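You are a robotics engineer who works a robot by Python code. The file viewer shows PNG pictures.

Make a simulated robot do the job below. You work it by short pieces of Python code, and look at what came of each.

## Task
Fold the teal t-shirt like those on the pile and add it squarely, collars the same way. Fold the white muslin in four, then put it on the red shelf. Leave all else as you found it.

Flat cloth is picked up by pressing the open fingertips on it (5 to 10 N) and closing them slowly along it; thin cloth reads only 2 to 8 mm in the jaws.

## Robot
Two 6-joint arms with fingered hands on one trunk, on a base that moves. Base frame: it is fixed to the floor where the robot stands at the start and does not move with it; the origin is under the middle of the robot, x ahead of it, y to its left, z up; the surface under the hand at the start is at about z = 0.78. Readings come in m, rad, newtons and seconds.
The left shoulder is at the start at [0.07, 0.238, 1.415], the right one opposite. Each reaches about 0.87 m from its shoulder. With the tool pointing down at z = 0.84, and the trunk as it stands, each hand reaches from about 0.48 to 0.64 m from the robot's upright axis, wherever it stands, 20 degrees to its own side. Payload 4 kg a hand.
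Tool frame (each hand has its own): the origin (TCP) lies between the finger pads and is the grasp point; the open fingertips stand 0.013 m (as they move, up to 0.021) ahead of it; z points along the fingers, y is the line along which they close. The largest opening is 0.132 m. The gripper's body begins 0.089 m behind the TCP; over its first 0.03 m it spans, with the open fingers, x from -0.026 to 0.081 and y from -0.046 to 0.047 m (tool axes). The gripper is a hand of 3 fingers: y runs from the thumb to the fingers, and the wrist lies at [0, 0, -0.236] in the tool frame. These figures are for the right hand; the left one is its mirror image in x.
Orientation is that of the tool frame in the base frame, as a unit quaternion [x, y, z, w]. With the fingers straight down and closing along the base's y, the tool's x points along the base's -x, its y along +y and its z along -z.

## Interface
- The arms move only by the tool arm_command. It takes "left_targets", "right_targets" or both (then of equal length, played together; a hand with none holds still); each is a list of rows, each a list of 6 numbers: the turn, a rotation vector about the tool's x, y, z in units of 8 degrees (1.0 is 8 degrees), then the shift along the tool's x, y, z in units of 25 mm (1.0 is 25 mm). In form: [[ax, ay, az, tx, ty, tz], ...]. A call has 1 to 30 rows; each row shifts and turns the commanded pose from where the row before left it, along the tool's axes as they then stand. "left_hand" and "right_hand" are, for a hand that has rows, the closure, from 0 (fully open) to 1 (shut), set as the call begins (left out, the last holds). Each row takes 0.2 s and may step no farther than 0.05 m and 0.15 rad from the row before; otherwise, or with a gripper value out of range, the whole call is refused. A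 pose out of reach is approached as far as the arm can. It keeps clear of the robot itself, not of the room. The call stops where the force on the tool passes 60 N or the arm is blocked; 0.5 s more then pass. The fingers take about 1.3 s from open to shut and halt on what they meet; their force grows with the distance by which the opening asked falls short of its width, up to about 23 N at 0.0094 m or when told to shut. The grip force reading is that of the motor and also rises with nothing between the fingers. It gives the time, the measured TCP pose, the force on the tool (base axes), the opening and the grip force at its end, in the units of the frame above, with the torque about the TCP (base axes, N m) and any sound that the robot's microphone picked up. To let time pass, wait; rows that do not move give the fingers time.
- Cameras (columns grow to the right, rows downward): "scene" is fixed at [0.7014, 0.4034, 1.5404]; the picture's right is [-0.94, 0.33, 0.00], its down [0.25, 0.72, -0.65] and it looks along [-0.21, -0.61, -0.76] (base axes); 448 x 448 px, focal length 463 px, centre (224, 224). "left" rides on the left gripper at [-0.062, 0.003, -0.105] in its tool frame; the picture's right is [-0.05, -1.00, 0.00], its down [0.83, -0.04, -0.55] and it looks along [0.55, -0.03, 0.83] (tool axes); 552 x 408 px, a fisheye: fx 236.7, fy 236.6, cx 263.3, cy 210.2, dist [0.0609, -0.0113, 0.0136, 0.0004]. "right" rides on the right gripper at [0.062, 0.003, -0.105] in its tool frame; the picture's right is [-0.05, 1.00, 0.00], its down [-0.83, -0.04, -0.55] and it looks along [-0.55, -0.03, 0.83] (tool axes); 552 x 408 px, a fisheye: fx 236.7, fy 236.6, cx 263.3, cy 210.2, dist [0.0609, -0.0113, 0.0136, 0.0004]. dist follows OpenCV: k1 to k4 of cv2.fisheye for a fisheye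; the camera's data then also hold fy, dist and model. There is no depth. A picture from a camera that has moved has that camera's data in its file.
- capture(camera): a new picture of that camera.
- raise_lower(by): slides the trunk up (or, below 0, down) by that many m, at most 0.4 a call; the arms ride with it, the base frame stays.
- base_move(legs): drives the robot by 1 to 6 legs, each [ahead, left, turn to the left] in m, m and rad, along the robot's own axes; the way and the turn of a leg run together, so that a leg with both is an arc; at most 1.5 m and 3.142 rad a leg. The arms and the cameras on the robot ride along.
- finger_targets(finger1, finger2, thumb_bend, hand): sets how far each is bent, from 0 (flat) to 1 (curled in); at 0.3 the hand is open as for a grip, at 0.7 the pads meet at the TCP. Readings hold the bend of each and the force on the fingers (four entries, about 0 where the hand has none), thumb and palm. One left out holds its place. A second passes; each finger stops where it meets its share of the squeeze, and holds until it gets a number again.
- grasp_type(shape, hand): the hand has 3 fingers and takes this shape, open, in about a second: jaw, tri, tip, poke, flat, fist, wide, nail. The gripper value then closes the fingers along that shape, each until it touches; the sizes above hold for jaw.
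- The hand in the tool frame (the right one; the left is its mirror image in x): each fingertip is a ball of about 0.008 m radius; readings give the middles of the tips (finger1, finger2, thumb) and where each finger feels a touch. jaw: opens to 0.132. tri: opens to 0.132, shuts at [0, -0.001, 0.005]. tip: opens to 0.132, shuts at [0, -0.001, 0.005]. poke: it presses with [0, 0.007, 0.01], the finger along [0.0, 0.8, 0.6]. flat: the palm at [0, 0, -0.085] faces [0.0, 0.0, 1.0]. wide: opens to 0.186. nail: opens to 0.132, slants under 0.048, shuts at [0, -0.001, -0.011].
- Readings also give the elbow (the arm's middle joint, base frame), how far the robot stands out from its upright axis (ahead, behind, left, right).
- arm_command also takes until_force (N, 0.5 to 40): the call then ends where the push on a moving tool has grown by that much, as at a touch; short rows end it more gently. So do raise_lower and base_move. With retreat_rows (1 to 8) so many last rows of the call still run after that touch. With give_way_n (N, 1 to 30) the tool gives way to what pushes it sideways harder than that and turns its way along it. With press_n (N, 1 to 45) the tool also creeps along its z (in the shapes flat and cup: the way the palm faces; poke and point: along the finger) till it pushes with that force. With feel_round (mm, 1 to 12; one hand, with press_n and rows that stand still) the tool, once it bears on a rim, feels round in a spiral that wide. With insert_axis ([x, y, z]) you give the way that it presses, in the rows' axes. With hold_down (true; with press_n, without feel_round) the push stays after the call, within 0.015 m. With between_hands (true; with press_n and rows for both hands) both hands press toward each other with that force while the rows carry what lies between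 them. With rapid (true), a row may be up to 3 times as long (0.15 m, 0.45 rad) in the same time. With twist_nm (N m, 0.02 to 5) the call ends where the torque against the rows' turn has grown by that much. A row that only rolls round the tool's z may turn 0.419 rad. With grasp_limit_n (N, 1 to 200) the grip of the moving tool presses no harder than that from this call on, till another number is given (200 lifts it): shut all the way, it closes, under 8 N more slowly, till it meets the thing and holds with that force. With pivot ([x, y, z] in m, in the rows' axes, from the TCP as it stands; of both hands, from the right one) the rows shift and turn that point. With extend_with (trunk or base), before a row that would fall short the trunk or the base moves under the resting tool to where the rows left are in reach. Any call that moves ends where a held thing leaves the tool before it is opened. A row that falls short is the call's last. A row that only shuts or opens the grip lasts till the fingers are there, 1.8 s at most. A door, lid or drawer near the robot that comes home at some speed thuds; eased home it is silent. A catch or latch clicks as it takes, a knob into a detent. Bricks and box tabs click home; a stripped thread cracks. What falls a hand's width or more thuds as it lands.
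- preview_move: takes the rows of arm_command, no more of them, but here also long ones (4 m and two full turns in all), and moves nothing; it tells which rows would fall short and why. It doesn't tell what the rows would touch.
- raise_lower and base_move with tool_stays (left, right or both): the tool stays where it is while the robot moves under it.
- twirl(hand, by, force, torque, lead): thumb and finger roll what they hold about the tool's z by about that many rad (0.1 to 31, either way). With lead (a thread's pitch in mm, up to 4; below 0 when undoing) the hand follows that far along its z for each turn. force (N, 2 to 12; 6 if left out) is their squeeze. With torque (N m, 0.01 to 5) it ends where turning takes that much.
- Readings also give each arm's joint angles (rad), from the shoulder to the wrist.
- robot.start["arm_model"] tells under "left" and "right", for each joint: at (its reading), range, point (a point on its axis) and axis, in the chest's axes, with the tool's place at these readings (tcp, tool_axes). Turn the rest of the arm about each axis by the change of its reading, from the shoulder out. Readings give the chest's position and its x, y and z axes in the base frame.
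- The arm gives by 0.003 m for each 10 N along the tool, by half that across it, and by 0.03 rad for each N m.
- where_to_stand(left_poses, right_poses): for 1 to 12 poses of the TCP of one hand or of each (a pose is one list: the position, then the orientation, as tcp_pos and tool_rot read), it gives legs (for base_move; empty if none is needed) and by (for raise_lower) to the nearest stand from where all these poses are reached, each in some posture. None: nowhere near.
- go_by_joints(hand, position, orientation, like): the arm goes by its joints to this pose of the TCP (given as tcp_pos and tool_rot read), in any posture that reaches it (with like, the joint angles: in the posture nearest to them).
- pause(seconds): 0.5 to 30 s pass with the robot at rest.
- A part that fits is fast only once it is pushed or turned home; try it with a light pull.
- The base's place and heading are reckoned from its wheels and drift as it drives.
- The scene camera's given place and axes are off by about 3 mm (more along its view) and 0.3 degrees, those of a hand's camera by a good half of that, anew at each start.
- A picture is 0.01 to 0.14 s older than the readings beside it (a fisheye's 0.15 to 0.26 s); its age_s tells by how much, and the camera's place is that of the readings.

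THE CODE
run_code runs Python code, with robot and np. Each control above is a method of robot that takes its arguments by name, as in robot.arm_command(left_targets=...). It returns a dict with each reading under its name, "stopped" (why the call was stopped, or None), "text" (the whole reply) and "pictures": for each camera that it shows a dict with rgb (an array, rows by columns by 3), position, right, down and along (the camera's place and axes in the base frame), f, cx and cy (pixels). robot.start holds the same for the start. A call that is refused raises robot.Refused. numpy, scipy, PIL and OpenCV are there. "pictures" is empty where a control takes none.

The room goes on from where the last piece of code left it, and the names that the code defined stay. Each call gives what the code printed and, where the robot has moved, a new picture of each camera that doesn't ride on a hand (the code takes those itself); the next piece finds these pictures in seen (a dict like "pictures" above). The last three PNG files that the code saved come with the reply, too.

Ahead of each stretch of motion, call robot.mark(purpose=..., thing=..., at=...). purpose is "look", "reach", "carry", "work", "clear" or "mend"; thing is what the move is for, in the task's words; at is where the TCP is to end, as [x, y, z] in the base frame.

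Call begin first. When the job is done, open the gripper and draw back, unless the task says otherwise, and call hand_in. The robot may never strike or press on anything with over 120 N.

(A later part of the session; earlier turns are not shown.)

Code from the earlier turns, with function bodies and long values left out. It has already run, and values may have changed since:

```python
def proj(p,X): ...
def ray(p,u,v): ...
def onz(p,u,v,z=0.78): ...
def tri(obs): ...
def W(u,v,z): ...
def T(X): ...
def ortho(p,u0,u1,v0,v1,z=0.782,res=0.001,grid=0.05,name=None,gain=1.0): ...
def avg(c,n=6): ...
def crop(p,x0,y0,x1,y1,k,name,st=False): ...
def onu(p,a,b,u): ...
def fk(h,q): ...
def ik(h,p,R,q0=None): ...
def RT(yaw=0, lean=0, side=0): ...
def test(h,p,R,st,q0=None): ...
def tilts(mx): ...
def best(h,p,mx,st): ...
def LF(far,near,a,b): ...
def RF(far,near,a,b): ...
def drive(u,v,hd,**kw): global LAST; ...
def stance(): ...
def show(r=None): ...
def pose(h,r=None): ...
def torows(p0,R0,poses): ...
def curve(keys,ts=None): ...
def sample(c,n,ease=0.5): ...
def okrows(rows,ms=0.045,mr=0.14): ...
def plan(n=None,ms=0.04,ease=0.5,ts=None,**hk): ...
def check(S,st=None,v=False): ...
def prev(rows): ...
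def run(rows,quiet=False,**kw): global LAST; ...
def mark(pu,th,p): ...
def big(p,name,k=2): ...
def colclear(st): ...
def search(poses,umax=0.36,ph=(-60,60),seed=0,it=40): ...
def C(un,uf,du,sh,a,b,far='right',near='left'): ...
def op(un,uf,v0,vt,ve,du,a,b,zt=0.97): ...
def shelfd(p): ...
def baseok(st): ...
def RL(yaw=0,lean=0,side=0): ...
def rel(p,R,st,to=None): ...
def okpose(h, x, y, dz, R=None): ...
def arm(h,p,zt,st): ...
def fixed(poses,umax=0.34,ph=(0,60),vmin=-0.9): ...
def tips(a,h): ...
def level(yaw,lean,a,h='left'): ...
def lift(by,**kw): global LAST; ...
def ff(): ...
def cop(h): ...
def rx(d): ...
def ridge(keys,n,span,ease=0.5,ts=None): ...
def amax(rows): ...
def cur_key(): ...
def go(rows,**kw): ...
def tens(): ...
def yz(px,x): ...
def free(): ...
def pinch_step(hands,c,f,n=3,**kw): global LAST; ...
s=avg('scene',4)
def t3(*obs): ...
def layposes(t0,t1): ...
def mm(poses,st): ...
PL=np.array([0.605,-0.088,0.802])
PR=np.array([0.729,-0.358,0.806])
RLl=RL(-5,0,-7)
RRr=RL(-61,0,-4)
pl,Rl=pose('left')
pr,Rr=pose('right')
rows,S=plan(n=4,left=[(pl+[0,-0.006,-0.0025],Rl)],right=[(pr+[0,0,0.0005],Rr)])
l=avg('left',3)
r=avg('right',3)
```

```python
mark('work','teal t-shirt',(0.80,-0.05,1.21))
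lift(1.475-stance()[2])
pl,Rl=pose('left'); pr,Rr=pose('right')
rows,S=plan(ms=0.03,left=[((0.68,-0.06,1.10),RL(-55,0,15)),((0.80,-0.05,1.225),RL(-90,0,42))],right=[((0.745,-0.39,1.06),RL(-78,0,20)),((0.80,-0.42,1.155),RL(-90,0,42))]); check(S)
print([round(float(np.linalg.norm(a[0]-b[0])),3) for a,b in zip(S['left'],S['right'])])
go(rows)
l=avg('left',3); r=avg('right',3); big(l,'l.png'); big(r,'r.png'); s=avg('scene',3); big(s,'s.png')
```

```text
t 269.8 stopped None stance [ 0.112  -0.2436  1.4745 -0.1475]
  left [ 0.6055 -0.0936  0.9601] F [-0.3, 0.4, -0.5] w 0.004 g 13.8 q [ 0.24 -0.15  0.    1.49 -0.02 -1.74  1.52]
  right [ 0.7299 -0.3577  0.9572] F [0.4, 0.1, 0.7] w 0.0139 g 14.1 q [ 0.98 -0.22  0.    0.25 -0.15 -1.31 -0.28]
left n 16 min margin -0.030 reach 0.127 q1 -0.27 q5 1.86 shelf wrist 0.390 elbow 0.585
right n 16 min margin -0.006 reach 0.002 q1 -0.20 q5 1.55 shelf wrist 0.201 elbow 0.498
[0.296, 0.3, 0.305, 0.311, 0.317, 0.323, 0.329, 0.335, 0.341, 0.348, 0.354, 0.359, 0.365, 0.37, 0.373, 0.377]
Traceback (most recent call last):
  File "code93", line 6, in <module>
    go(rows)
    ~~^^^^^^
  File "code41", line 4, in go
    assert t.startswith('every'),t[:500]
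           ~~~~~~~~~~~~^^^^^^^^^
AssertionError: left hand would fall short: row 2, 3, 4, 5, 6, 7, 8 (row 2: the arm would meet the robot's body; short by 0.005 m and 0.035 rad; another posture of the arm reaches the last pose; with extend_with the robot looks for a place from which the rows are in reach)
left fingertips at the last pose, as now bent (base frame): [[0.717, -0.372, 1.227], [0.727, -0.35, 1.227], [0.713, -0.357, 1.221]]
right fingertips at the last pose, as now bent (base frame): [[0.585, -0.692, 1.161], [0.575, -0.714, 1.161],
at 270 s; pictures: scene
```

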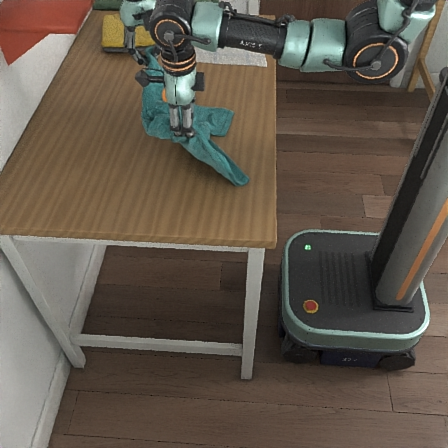

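```python
rows,S=plan(ms=0.03,left=[((0.645,-0.04,1.02),RL(-25,0,0)),((0.72,-0.025,1.12),RL(-62,0,20)),((0.80,-0.04,1.225),RL(-90,0,42))],right=[((0.735,-0.37,1.01),RL(-70,0,8)),((0.76,-0.39,1.08),RL(-80,0,25)),((0.80,-0.41,1.155),RL(-90,0,42))],ts=[0,0.3,0.65,1]); check(S)
print([round(float(np.linalg.norm(a[0]-b[0])),3) for a,b in zip(S['left'],S['right'])])
go(rows)
l=avg('left',3); r=avg('right',3); big(l,'l.png'); big(r,'r.png'); s=avg('scene',3); big(s,'s.png')
```

```text
left n 21 min margin 0.011 reach 0.123 q1 -0.17 q5 1.87 shelf wrist 0.391 elbow 0.589
right n 21 min margin -0.009 reach -0.001 q1 -0.21 q5 1.55 shelf wrist 0.197 elbow 0.499
[0.298, 0.304, 0.312, 0.32, 0.328, 0.336, 0.342, 0.346, 0.351, 0.356, 0.361, 0.366, 0.369, 0.372, 0.374, 0.376, 0.376, 0.377, 0.377, 0.377, 0.377]
Traceback (most recent call last):
  File "code94", line 3, in <module>
    go(rows)
    ~~^^^^^^
  File "code41", line 4, in go
    assert t.startswith('every'),t[:500]
           ~~~~~~~~~~~~^^^^^^^^^
AssertionError: right hand would fall short: row 17, 18, 19, 20, 21 (row 17: the arm would meet the robot's body; short by 0.01 m and 0.035 rad; the last pose is in reach with the trunk moved by -0.1 m; with extend_with the robot looks for a place from which the rows are in reach)
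left fingertips at the last pose, as now bent (base frame): [[0.721, -0.363, 1.227], [0.731, -0.341, 1.227], [0.717, -0.348, 1.22]]
right fingertips at the last pose, as now bent (base frame): [[0.589, -0.683, 1.161], [0.579, -0.705,
at 271 s; pictures: scene
```

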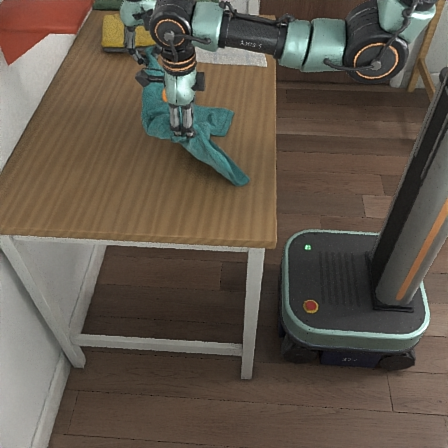

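```python
rows,S=plan(ms=0.03,left=[((0.645,-0.04,1.02),RL(-25,0,0)),((0.72,-0.035,1.12),RL(-62,3,20)),((0.80,-0.045,1.225),RL(-90,6,42))],right=[((0.735,-0.37,1.01),RL(-70,-2,8)),((0.76,-0.395,1.08),RL(-80,-5,25)),((0.80,-0.415,1.155),RL(-90,-8,42))],ts=[0,0.3,0.65,1]); check(S)
go(rows)
l=avg('left',3); r=avg('right',3); big(l,'l.png'); big(r,'r.png'); s=avg('scene',3); big(s,'s.png')
```

```text
left n 21 min margin 0.010 reach 0.123 q1 -0.17 q5 1.87 shelf wrist 0.391 elbow 0.594
right n 21 min margin -0.009 reach -0.001 q1 -0.20 q5 1.56 shelf wrist 0.197 elbow 0.498
t 276.2 stopped None stance [ 0.112  -0.2436  1.4746 -0.1475]
  left [ 0.7993 -0.0459  1.2255] F [-0.3, -1.0, -0.4] w 0.004 g 14.2 q [ 0.56 -0.07  0.    1.72  0.01 -1.54  0.06]
  right [ 0.7978 -0.4157  1.1562] F [2.1, 0.8, 0.2] w 0.0109 g 14.0 q [ 0.45 -0.13  0.    1.64 -0.02 -1.36  0.06]
at 277 s; pictures: scene, l.png, r.png, s.png
```

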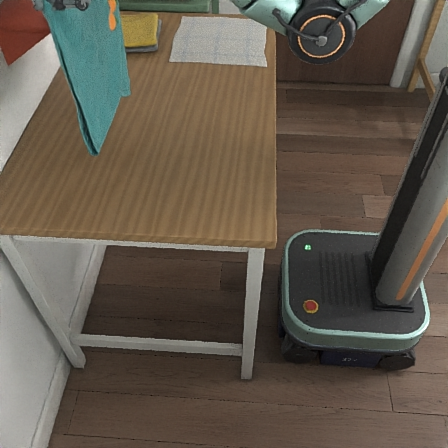

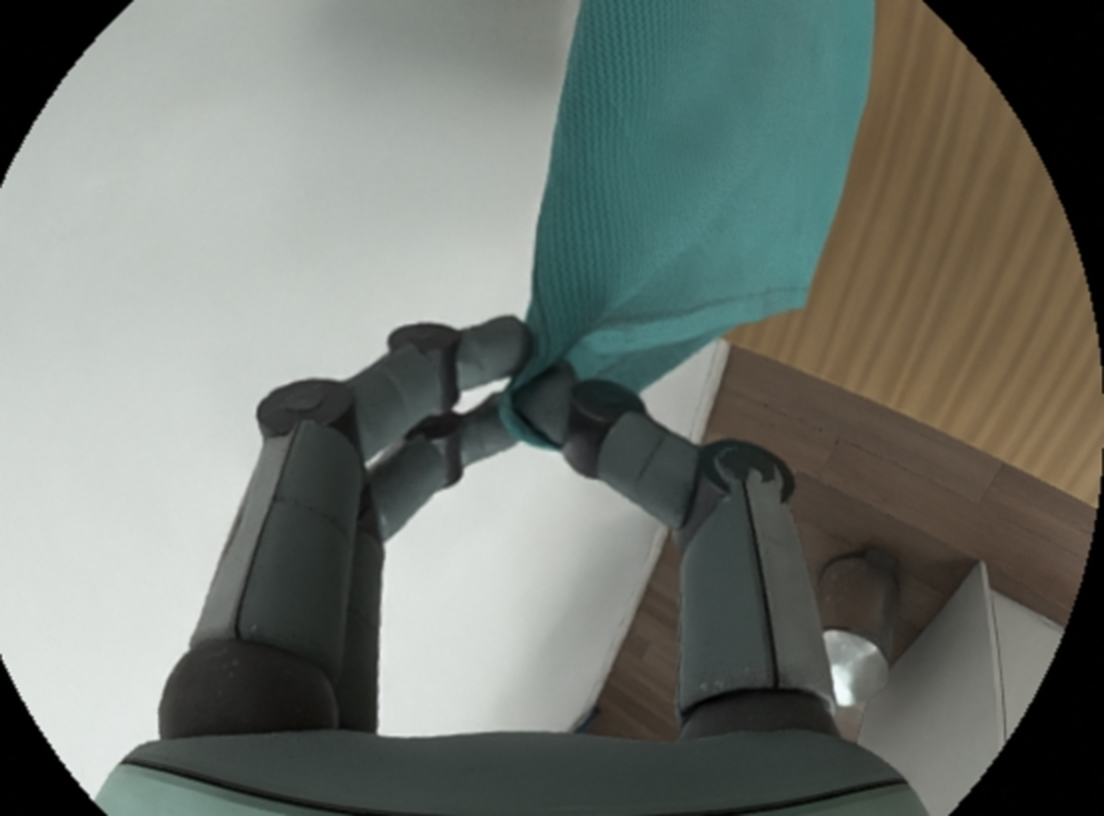

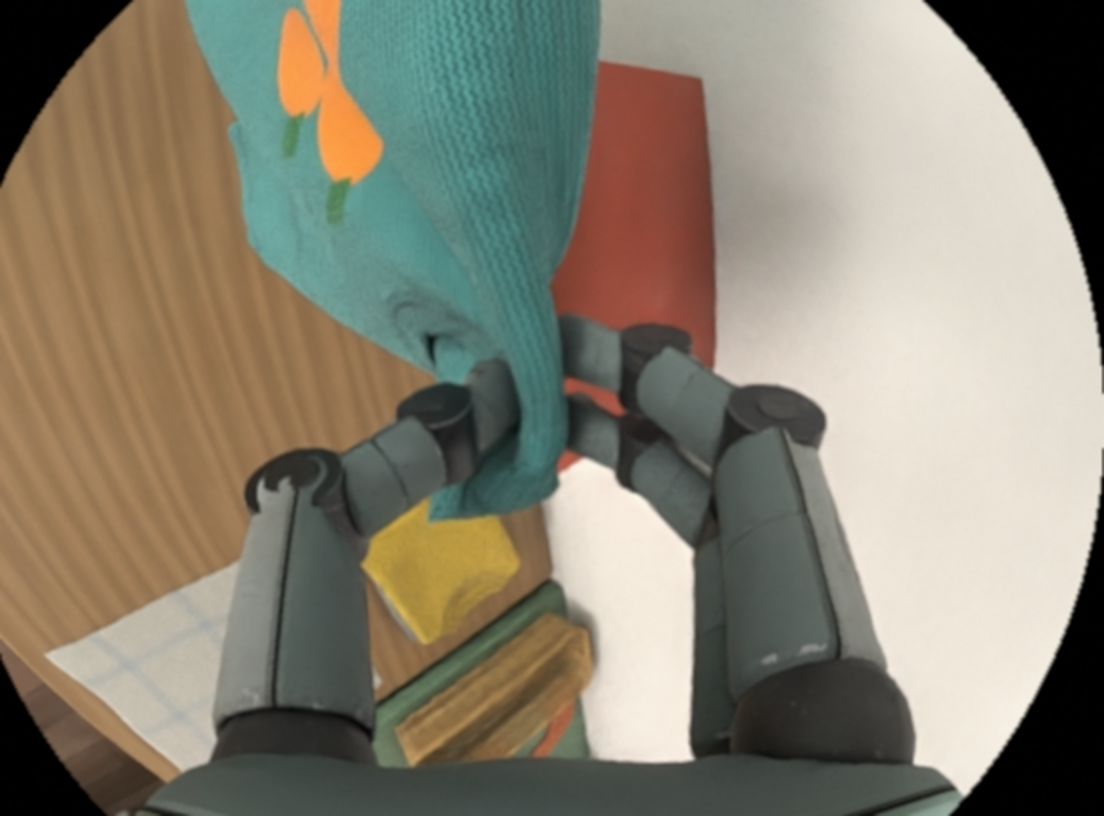

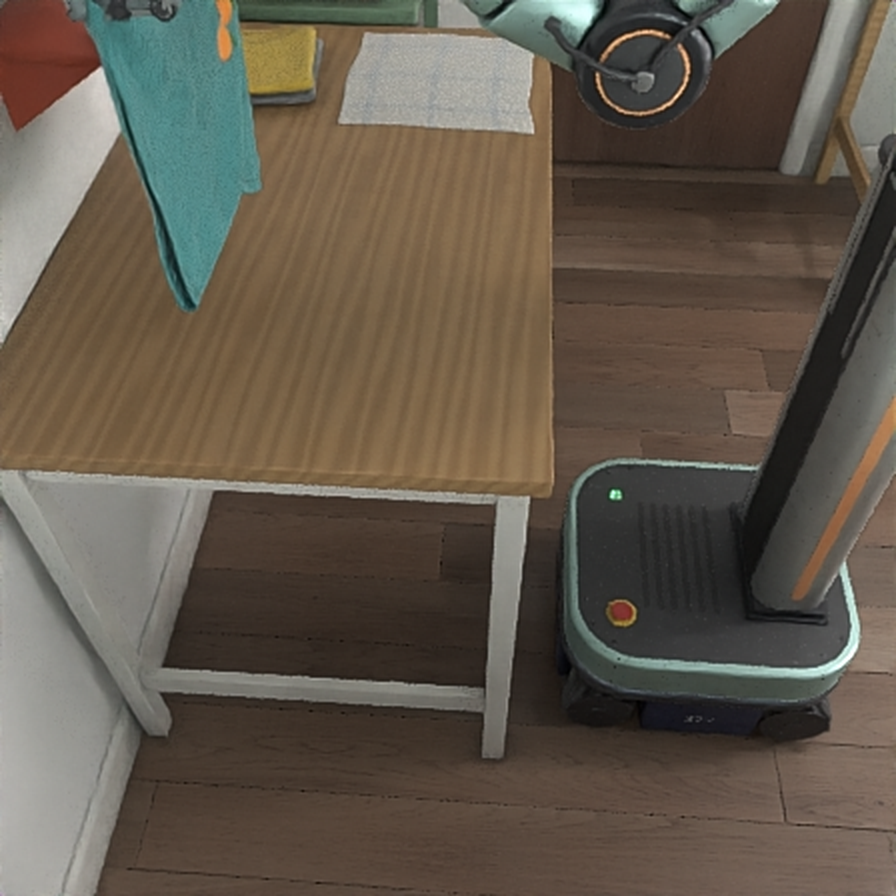

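```python
t3((s,192/2,309/2),(l,805/2,307/2))
t3((s,260/2,189/2),(r,232/2,124/2))
crop(s,40,0,150,170,5,'s.png',False)
crop(r,80,0,330,280,3,'r.png',False)
r_shelf=r
```

```text
[ 0.7821 -0.0417  0.9269] [0.0056 0.0056]
[ 0.7804 -0.2836  0.9047] [0.0095 0.0095]
at 277 s; pictures: s.png, r.png
```

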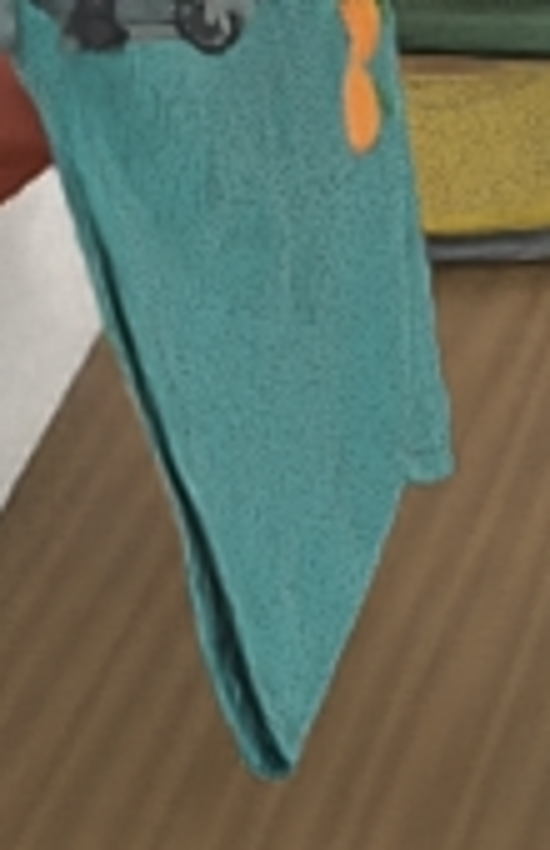

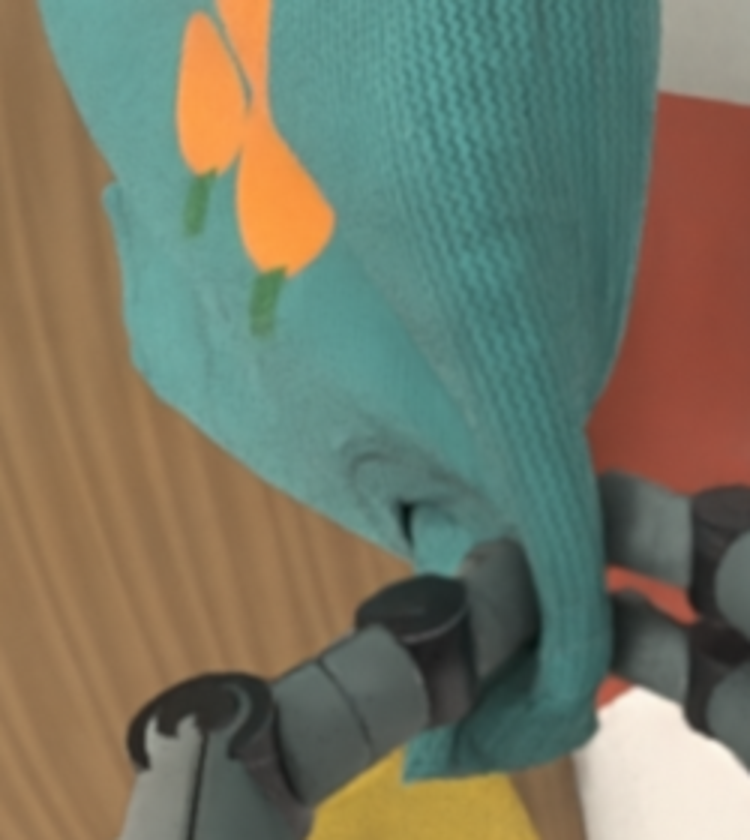

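```python
def keys2(L,R):
    return dict(left=[(k[:3],RL(-90+ (k[5] if len(k)>5 else 0),k[3],k[4])) for k in L],right=[(k[:3],RL(-90+(k[5] if len(k)>5 else 0),k[3],k[4])) for k in R])
Lk=[[0.832,-0.047,1.185,6,42],[0.80,-0.047,1.145,6,38],[0.62,-0.047,1.00,8,22],[0.50,-0.047,0.905,10,12]]
Rk=[[0.832,-0.415,1.115,-8,42],[0.80,-0.415,1.075,-8,38],[0.62,-0.415,0.93,-10,22],[0.53,-0.418,0.845,-12,15]]
rows,S=plan(n=30,ts=[0,0.14,0.27,0.70,1],**keys2(Lk,Rk)); check(S); prev(rows)
print([round(float(np.linalg.norm(a[0]-b[0])),3) for a,b in zip(S['left'],S['right'])])
for h,p,R in [('left',(0.41,-0.047,0.845),RL(-90,10,5)),('right',(0.485,-0.418,0.805),RL(-90,-10,10)),('right',(0.485,-0.418,0.805),RL(-90,0,10)),('left',(0.51,-0.047,0.80),RL(-90,0,-20))]:
    for st in (stance(),stance()-[0.1,0,0,0],stance()-[0.1,0,0.06,0],stance()-[0,0,0.06,0]):
        a=arm(h,np.array(p),R[:,2],st); print(h,p,np.round(st,3),'m %.3f in %.3f reach %.3f'%(a['m'],a['in'],a['reach']))
```

```text
left n 30 min margin 0.034 reach 0.130 q1 -0.07 q5 1.50 shelf wrist 0.451 elbow 0.590
right n 30 min margin 0.026 reach 0.106 q1 -0.12 q5 1.31 shelf wrist 0.301 elbow 0.533
every row is in reach
left fingertips at the last pose, as now bent (base frame): [[0.443, -0.252, 0.905], [0.452, -0.23, 0.901], [0.436, -0.236, 0.903]]
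right fingertips at the last pose, as now bent (base frame): [[0.342, -0.586, 0.845], [0.333, -0.608, 0.841], [0.319, -0.588, 0.84]]
[0.376, 0.376, 0.375, 0.375, 0.375, 0.375, 0.375, 0.375, 0.375, 0.375, 0.375, 0.375, 0.375, 0.375, 0.375, 0.375, 0.375, 0.375, 0.375, 0.375, 0.375, 0.375, 0.375, 0.375, 0.375, 0.376, 0.376, 0.376, 0.377, 0.377]
left (0.41, -0.047, 0.845) [ 0.112 -0.244  1.475 -0.147] m 0.048 in 0.048 reach 0.189
left (0.41, -0.047, 0.845) [ 0.012 -0.244  1.475 -0.147] m 0.062 in 0.062 reach 0.134
left (0.41, -0.047, 0.845) [ 0.012 -0.244  1.415 -0.147] m 0.050 in 0.050 reach 0.180
left (0.41, -0.047, 0.845) [ 0.112 -0.244  1.415 -0.147] m 0.037 in 0.037 reach 0.241
right (0.485, -0.418, 0.805) [ 0.112 -0.244  1.475 -0.147] m 0.044 in 0.044 reach 0.123
right (0.485, -0.418, 0.805) [ 0.012 -0.244  1.475 -0.147] m 0.057 in 0.061 reach 0.065
right (0.485, -0.418, 0.805) [ 0.012 -0.244  1.415 -0.147] m 0.047 in 0.047 reach 0.110
right (0.485, -0.418, 0.805) [ 0.112 -0.244  1.415 -0.147] m 0.030 in 0.030 reach 0.173
right (0.485, -0.418, 0.805) [ 0.112 -0.244  1.475 -0.147] m 0.003 in 0.003 reach 0.123
right (0.485, -0.418, 0.805) [ 0.012 -0.244  1.475 -0.147] m 0.020 in 0.020 reach 0.065
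right (0.485, -0.418, 0.805) [ 0.012 -0.244  1.415 -0.147] m 0.007 in 0.007 reach 0.109
right (0.485, -0.418, 0.805) [ 0.112 -0.244  1.415 -0.147] m -0.010 in -0.010 reach 0.173
left (0.51, -0.047, 0.8) [ 0.112 -0.244  1.475 -0.147] m 0.018 in 0.056 reach 0.026
left (0.51, -0.047, 0.8) [ 0.012 -0.244  1.475 -0.147] m -0.053 in 0.129 reach -0.045
left (0.51, -0.047, 0.8) [ 0.012 -0.244  1.415 -0.147] m -0.015 in 0.141 reach -0.007
left (0.51, -0.047, 0.8) [ 0.112 -0.244  1.415 -0.147] m 0.041 in 0.041 reach 0.068
at 277 s; pictures: scene
```

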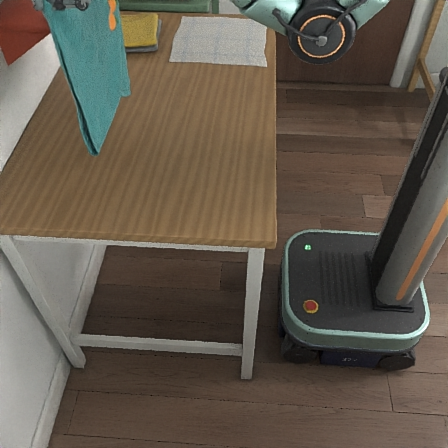

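```python
mark('work','teal t-shirt',(0.53,-0.418,0.845))
go(rows)
l=avg('left',3); r=avg('right',3); big(l,'l.png'); big(r,'r.png'); s=avg('scene',4); ortho(s,0.38,0.92,-0.52,0.08,z=0.785,res=0.0007,name='os.png',gain=1.4)
```

```text
t 283.1 stopped None stance [ 0.112  -0.2436  1.4746 -0.1475]
  left [ 0.4997 -0.047   0.9054] F [-0.1, -0.8, -0.7] w 0.004 g 13.7 q [-0.25  0.    0.    1.84  0.18 -1.38  0.  ]
  right [ 0.531  -0.4175  0.8444] F [1.0, 0.8, 0.8] w 0.0099 g 13.9 q [-0.15 -0.05  0.    1.54  0.17 -1.13 -0.04]
at 284 s; pictures: scene, l.png, r.png, os.png
```

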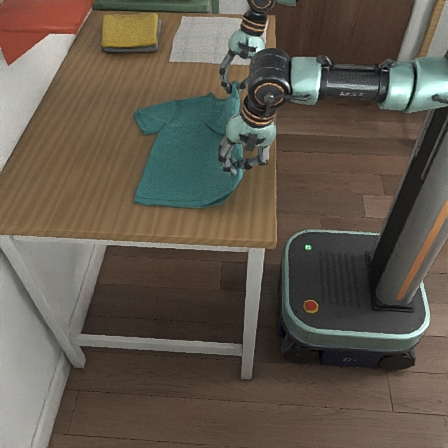

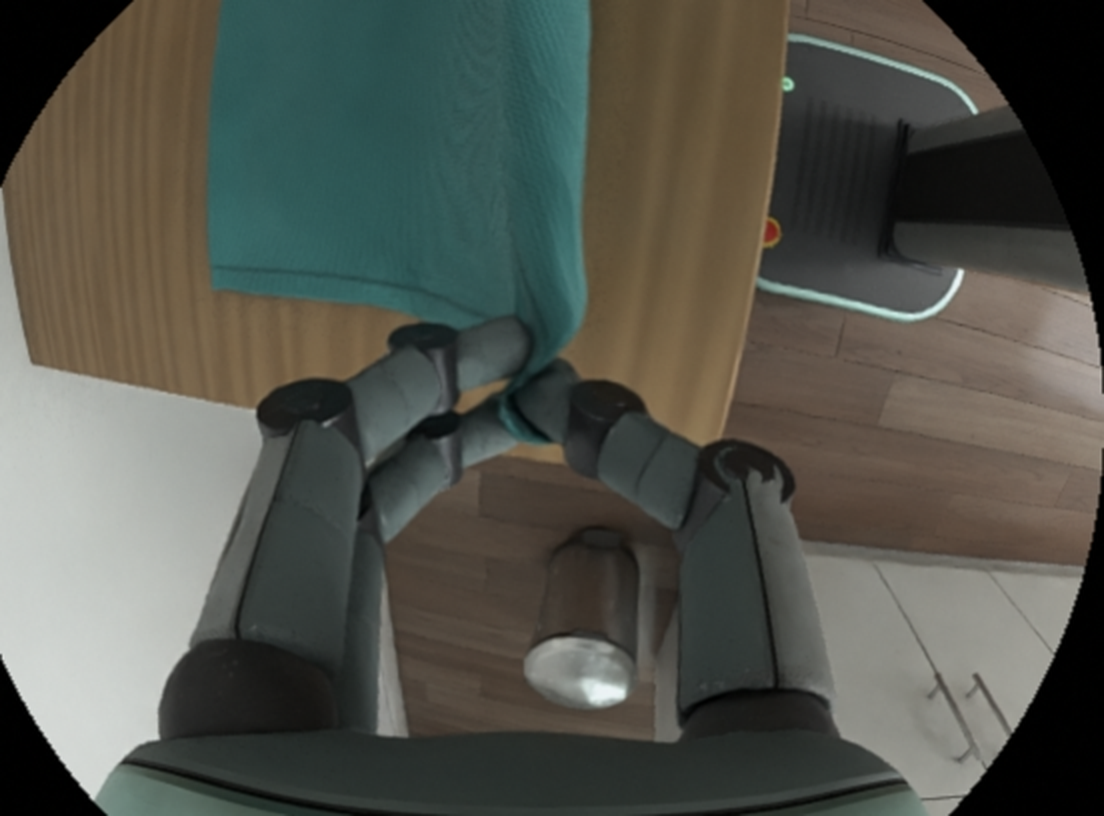

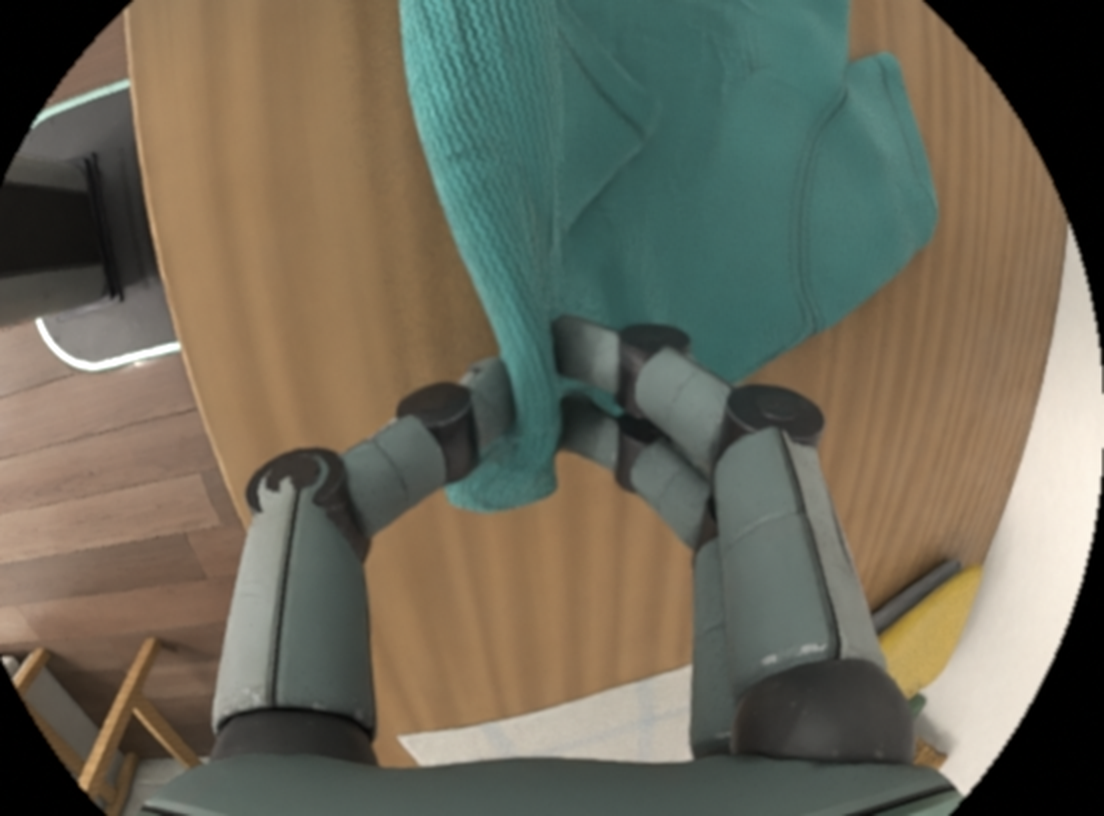

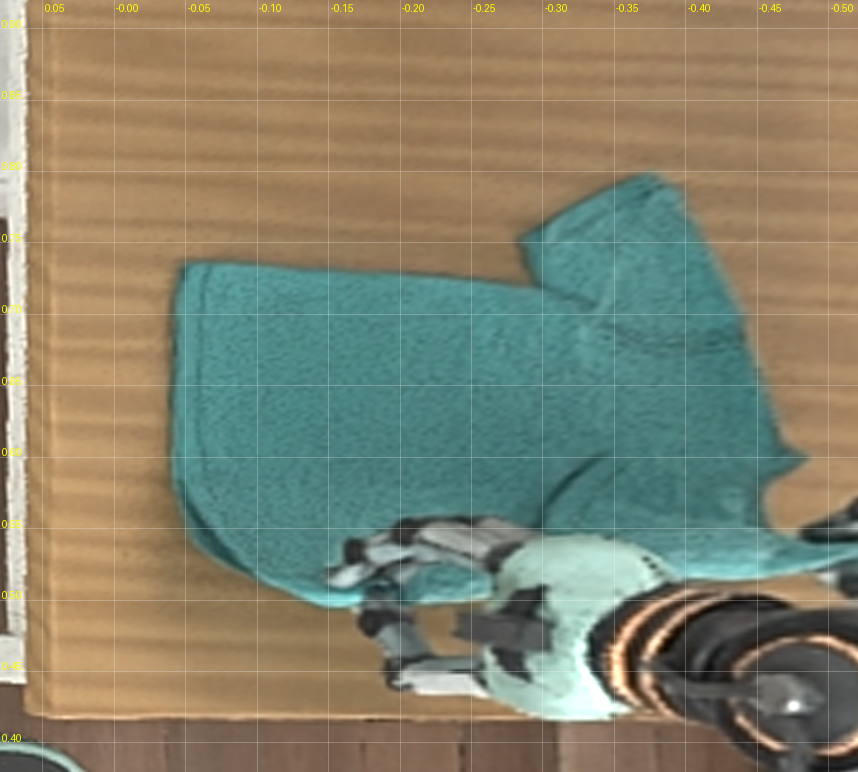

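```python
ortho(l,0.42,0.82,-0.32,0.05,z=0.784,res=0.0005,name='ol.png',gain=1.4)
ortho(r,0.42,0.85,-0.52,-0.15,z=0.785,res=0.0005,name='or.png',gain=1.3)
```

```text
at 284 s; pictures: ol.png, or.png
```

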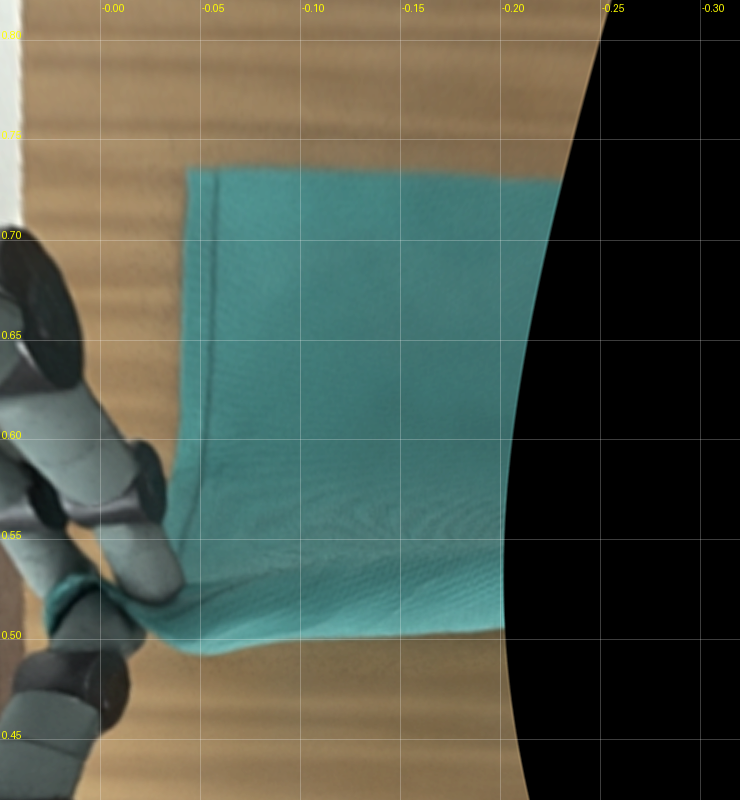

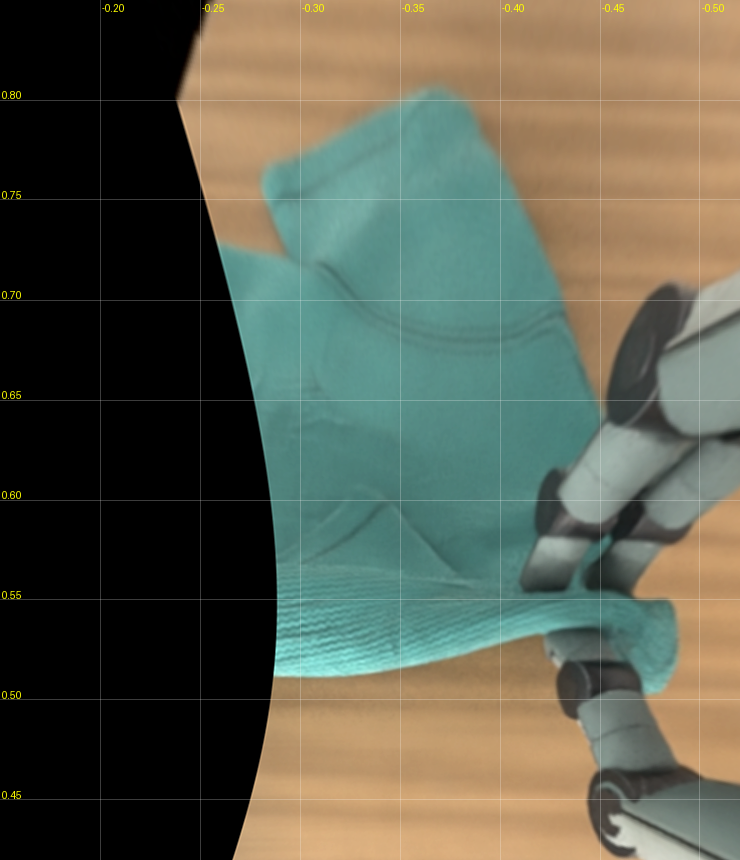

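```python
Lk=[[0.478,-0.055,0.865,10,5],[0.495,-0.062,0.852,8,-3],[0.527,-0.066,0.832,4,-14],[0.537,-0.067,0.815,2,-20],[0.538,-0.067,0.809,2,-20]]
Rk=[[0.555,-0.415,0.885,-11,15],[0.595,-0.405,0.918,-10,15],[0.60,-0.41,0.912,-9,15],[0.545,-0.432,0.853,-8,15],[0.492,-0.438,0.808,-6,15]]
rows,S=plan(n=24,ts=[0,0.2,0.38,0.52,0.76,1],**keys2(Lk,Rk)); check(S); prev(rows)
print([round(float(np.linalg.norm(a[0]-b[0])),3) for a,b in zip(S['left'],S['right'])])
```

```text
left n 24 min margin 0.004 reach 0.012 q1 -0.09 q5 1.54 shelf wrist 0.356 elbow 0.605
right n 24 min margin 0.022 reach 0.131 q1 -0.11 q5 1.35 shelf wrist 0.345 elbow 0.658
every row is in reach
left fingertips at the last pose, as now bent (base frame): [[0.468, -0.285, 0.804], [0.478, -0.263, 0.803], [0.463, -0.269, 0.809]]
right fingertips at the last pose, as now bent (base frame): [[0.298, -0.59, 0.808], [0.289, -0.612, 0.806], [0.274, -0.592, 0.803]]
[0.375, 0.373, 0.371, 0.37, 0.369, 0.369, 0.368, 0.366, 0.365, 0.363, 0.361, 0.36, 0.362, 0.363, 0.364, 0.366, 0.367, 0.368, 0.369, 0.37, 0.371, 0.372, 0.373, 0.374]
at 284 s; pictures: scene
```

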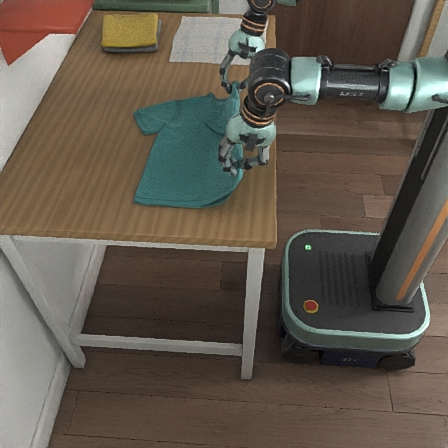

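```python
Lk=[[0.478,-0.055,0.865,10,5],[0.495,-0.062,0.852,8,-3],[0.532,-0.066,0.826,4,-16]]
Rk=[[0.55,-0.418,0.88,-11,15],[0.582,-0.415,0.91,-10,15],[0.60,-0.416,0.92,-9,15]]
rows,S=plan(n=12,ts=[0,0.36,0.66,1],**keys2(Lk,Rk))
print([round(float(np.linalg.norm(a[0]-b[0])),3) for a,b in zip(S['left'],S['right'])])
mark('work','teal t-shirt',(0.532,-0.066,0.826))
go(rows)
l=avg('left',3); r=avg('right',3); big(l,'l.png'); big(r,'r.png'); s=avg('scene',4); ortho(s,0.38,0.92,-0.52,0.08,z=0.785,res=0.0007,name='os.png',gain=1.4)
```

```text
[0.375, 0.373, 0.371, 0.371, 0.37, 0.369, 0.368, 0.368, 0.368, 0.368, 0.368, 0.369]
t 286.4 stopped None stance [ 0.112  -0.2436  1.4746 -0.1475]
  left [ 0.5323 -0.0666  0.8267] F [0.0, -0.8, -0.2] w 0.004 g 13.8 q [ 0.29 -0.08  0.    0.97  0.01 -1.54  0.02]
  right [ 0.6006 -0.4162  0.9202] F [1.0, 0.4, -0.2] w 0.0099 g 13.5 q [ 0.02 -0.1   0.    1.61  0.06 -1.37  0.01]
at 287 s; pictures: scene, l.png, r.png, os.png
```

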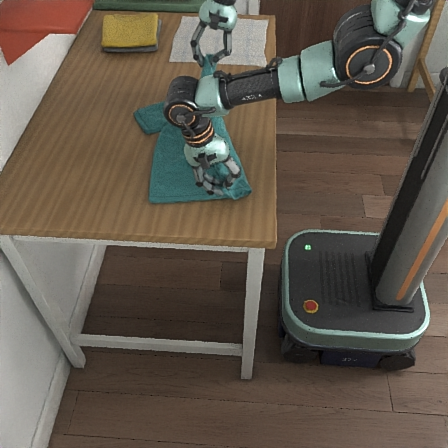

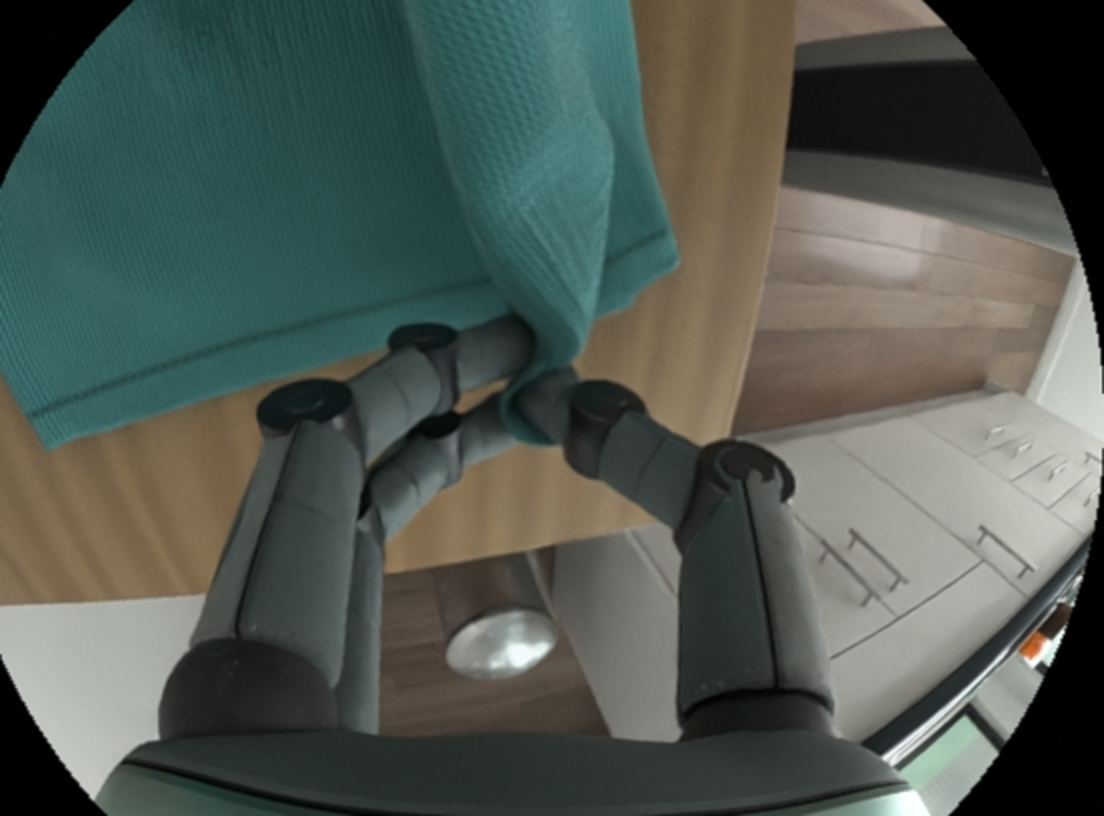

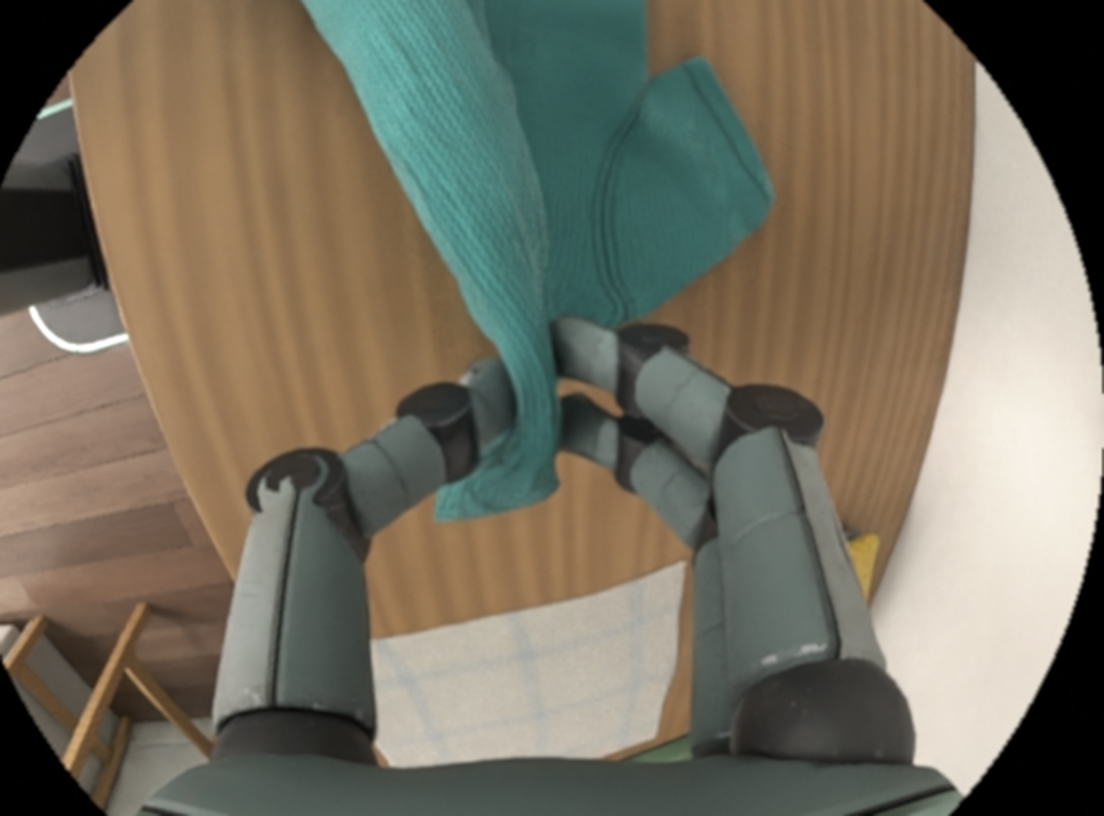

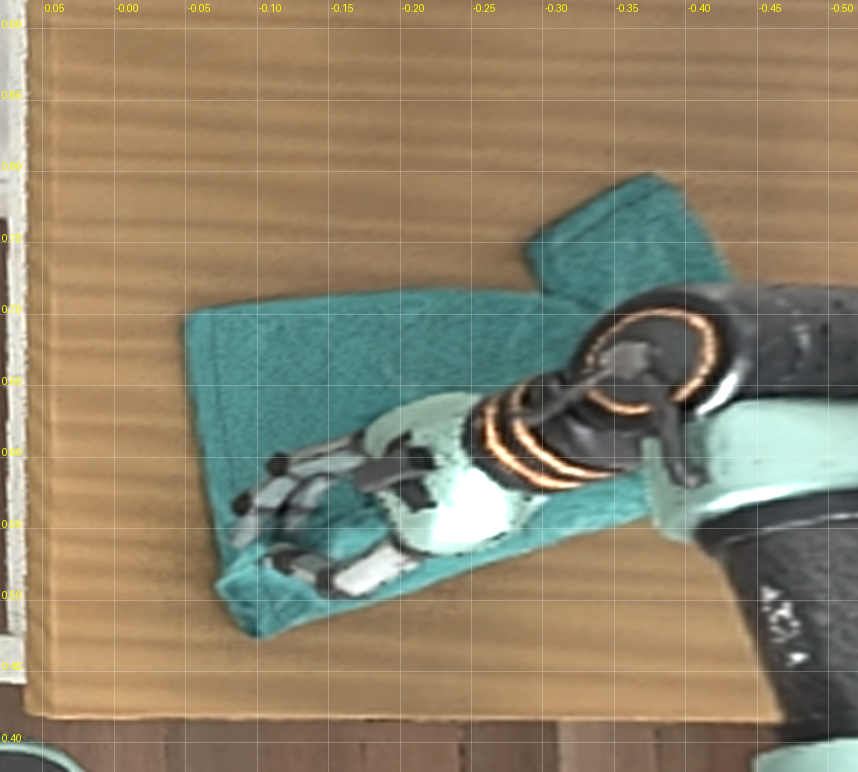

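```python
Lk=[[0.50,-0.064,0.835,5,-10],[0.47,-0.062,0.84,7,-4]]
Rk=[[0.545,-0.428,0.862,-8,15],[0.487,-0.434,0.812,-6,15]]
rows,S=plan(n=12,ts=[0,0.5,1],**keys2(Lk,Rk))
print([round(float(np.linalg.norm(a[0]-b[0])),3) for a,b in zip(S['left'],S['right'])])
mark('work','teal t-shirt',(0.487,-0.434,0.812))
go(rows)
l=avg('left',3); r=avg('right',3); big(l,'l.png'); big(r,'r.png'); s=avg('scene',4); ortho(s,0.38,0.92,-0.52,0.08,z=0.785,res=0.0007,name='os.png',gain=1.4)
```

```text
[0.368, 0.367, 0.367, 0.367, 0.367, 0.368, 0.369, 0.37, 0.371, 0.372, 0.373, 0.373]
t 289.8 stopped None stance [ 0.112  -0.2436  1.4746 -0.1475]
  left [ 0.4688 -0.0612  0.8396] F [0.1, -0.9, -0.2] w 0.004 g 14.4 q [-0.11 -0.07  0.    1.52  0.05 -1.48 -0.02]
  right [ 0.4865 -0.4351  0.8122] F [1.7, 0.7, 1.1] w 0.0099 g 14.3 q [-0.26 -0.07  0.    1.54  0.05 -1.02 -0.04]
at 290 s; pictures: scene, l.png, r.png, os.png
```

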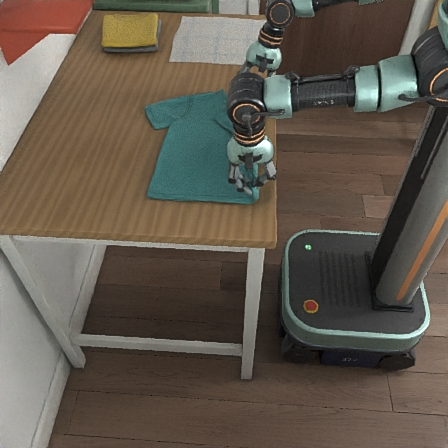

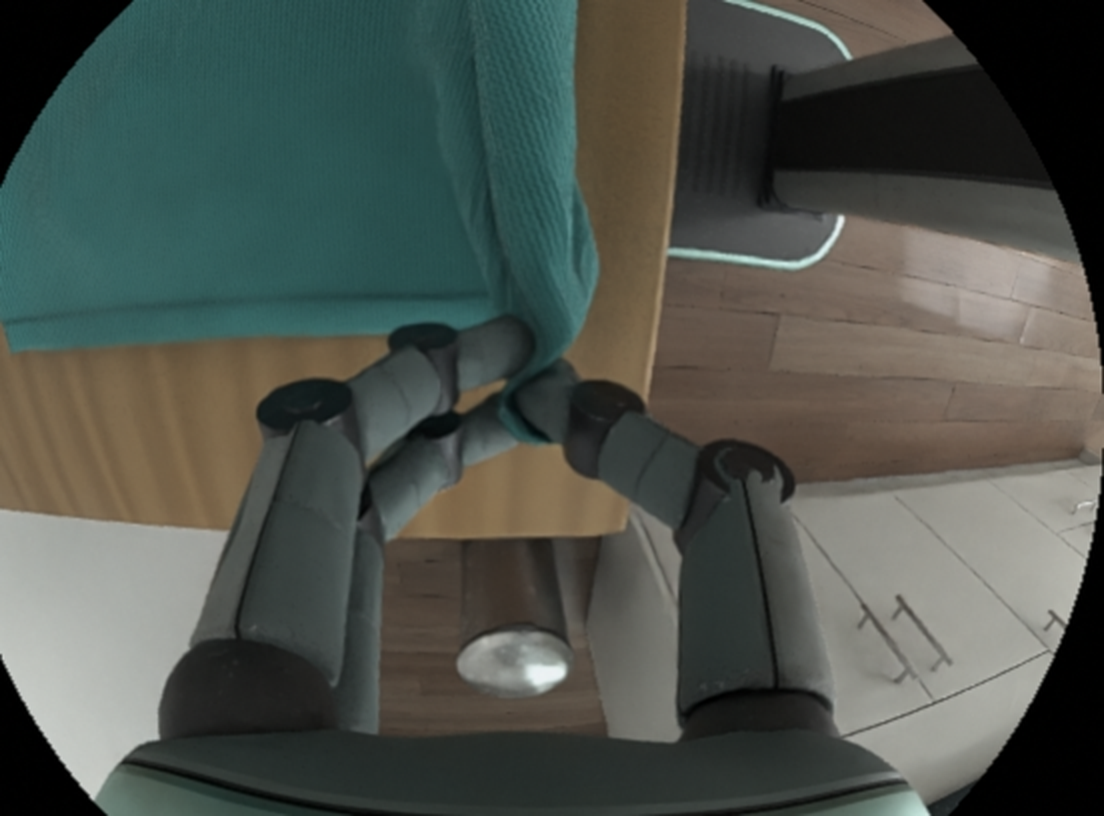

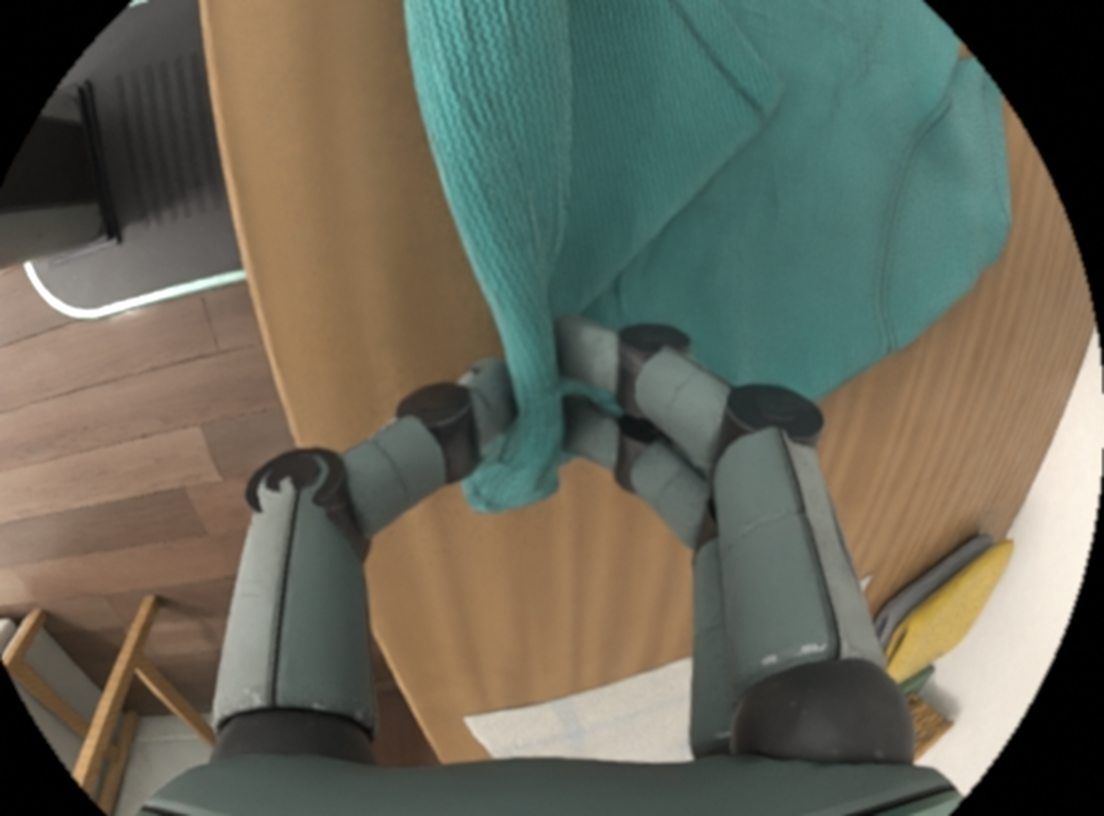

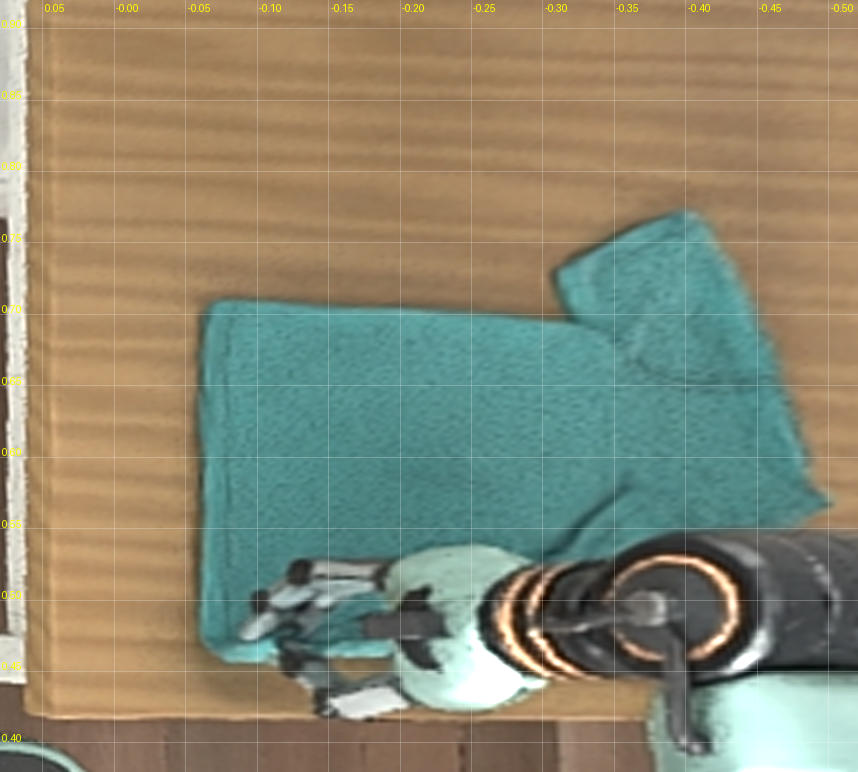

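```python
Lk=[[0.492,-0.074,0.832,4,-12],[0.511,-0.084,0.809,2,-20]]
Rk=[[0.483,-0.443,0.808,-6,19],[0.478,-0.452,0.803,-6,22]]
rows,S=plan(n=7,ts=[0,0.5,1],**keys2(Lk,Rk)); check(S)
mark('work','teal t-shirt',(0.511,-0.084,0.809))
go(rows); ff()
l=avg('left',3); r=avg('right',3); big(l,'l.png'); big(r,'r.png'); ortho(l,0.40,0.78,-0.30,0.0,z=0.786,res=0.0005,name='ol.png',gain=1.4)
```

```text
left n 7 min margin 0.021 reach 0.029 q1 -0.13 q5 1.56 shelf wrist 0.365 elbow 0.629
right n 7 min margin 0.042 reach 0.137 q1 -0.06 q5 1.00 shelf wrist 0.450 elbow 0.751
t 291.8 stopped None stance [ 0.112  -0.2436  1.4746 -0.1475]
  left [ 0.5114 -0.0842  0.8088] F [-0.4, -0.1, -0.9] w 0.004 g 14.1 q [ 0.32 -0.12  0.    0.84 -0.06 -1.51  0.08]
  right [ 0.4779 -0.4521  0.8028] F [1.7, 0.6, 0.9] w 0.0099 g 13.8 q [-0.34 -0.02  0.    1.54  0.11 -0.83 -0.05]
  left fingers [0.0, 0.0, 0.0, 0.1, 0.0, 0.0] tips [[-0.0112, 0.0057, 0.0038], [0.0124, 0.0062, 0.0038], [0.0002, -0.0056, 0.0029]] tipz [0.8036 0.8027 0.808 ]
  right fingers [0.0, 0.1, 0.0, 0.1, 0.1, 0.1] tips [[0.0125, 0.0118, 0.0035], [-0.0125, 0.0111, 0.0045], [-0.0003, -0.0102, 0.0029]] tipz [0.8052 0.8014 0.7963]
at 292 s; pictures: scene, l.png, r.png, ol.png
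```

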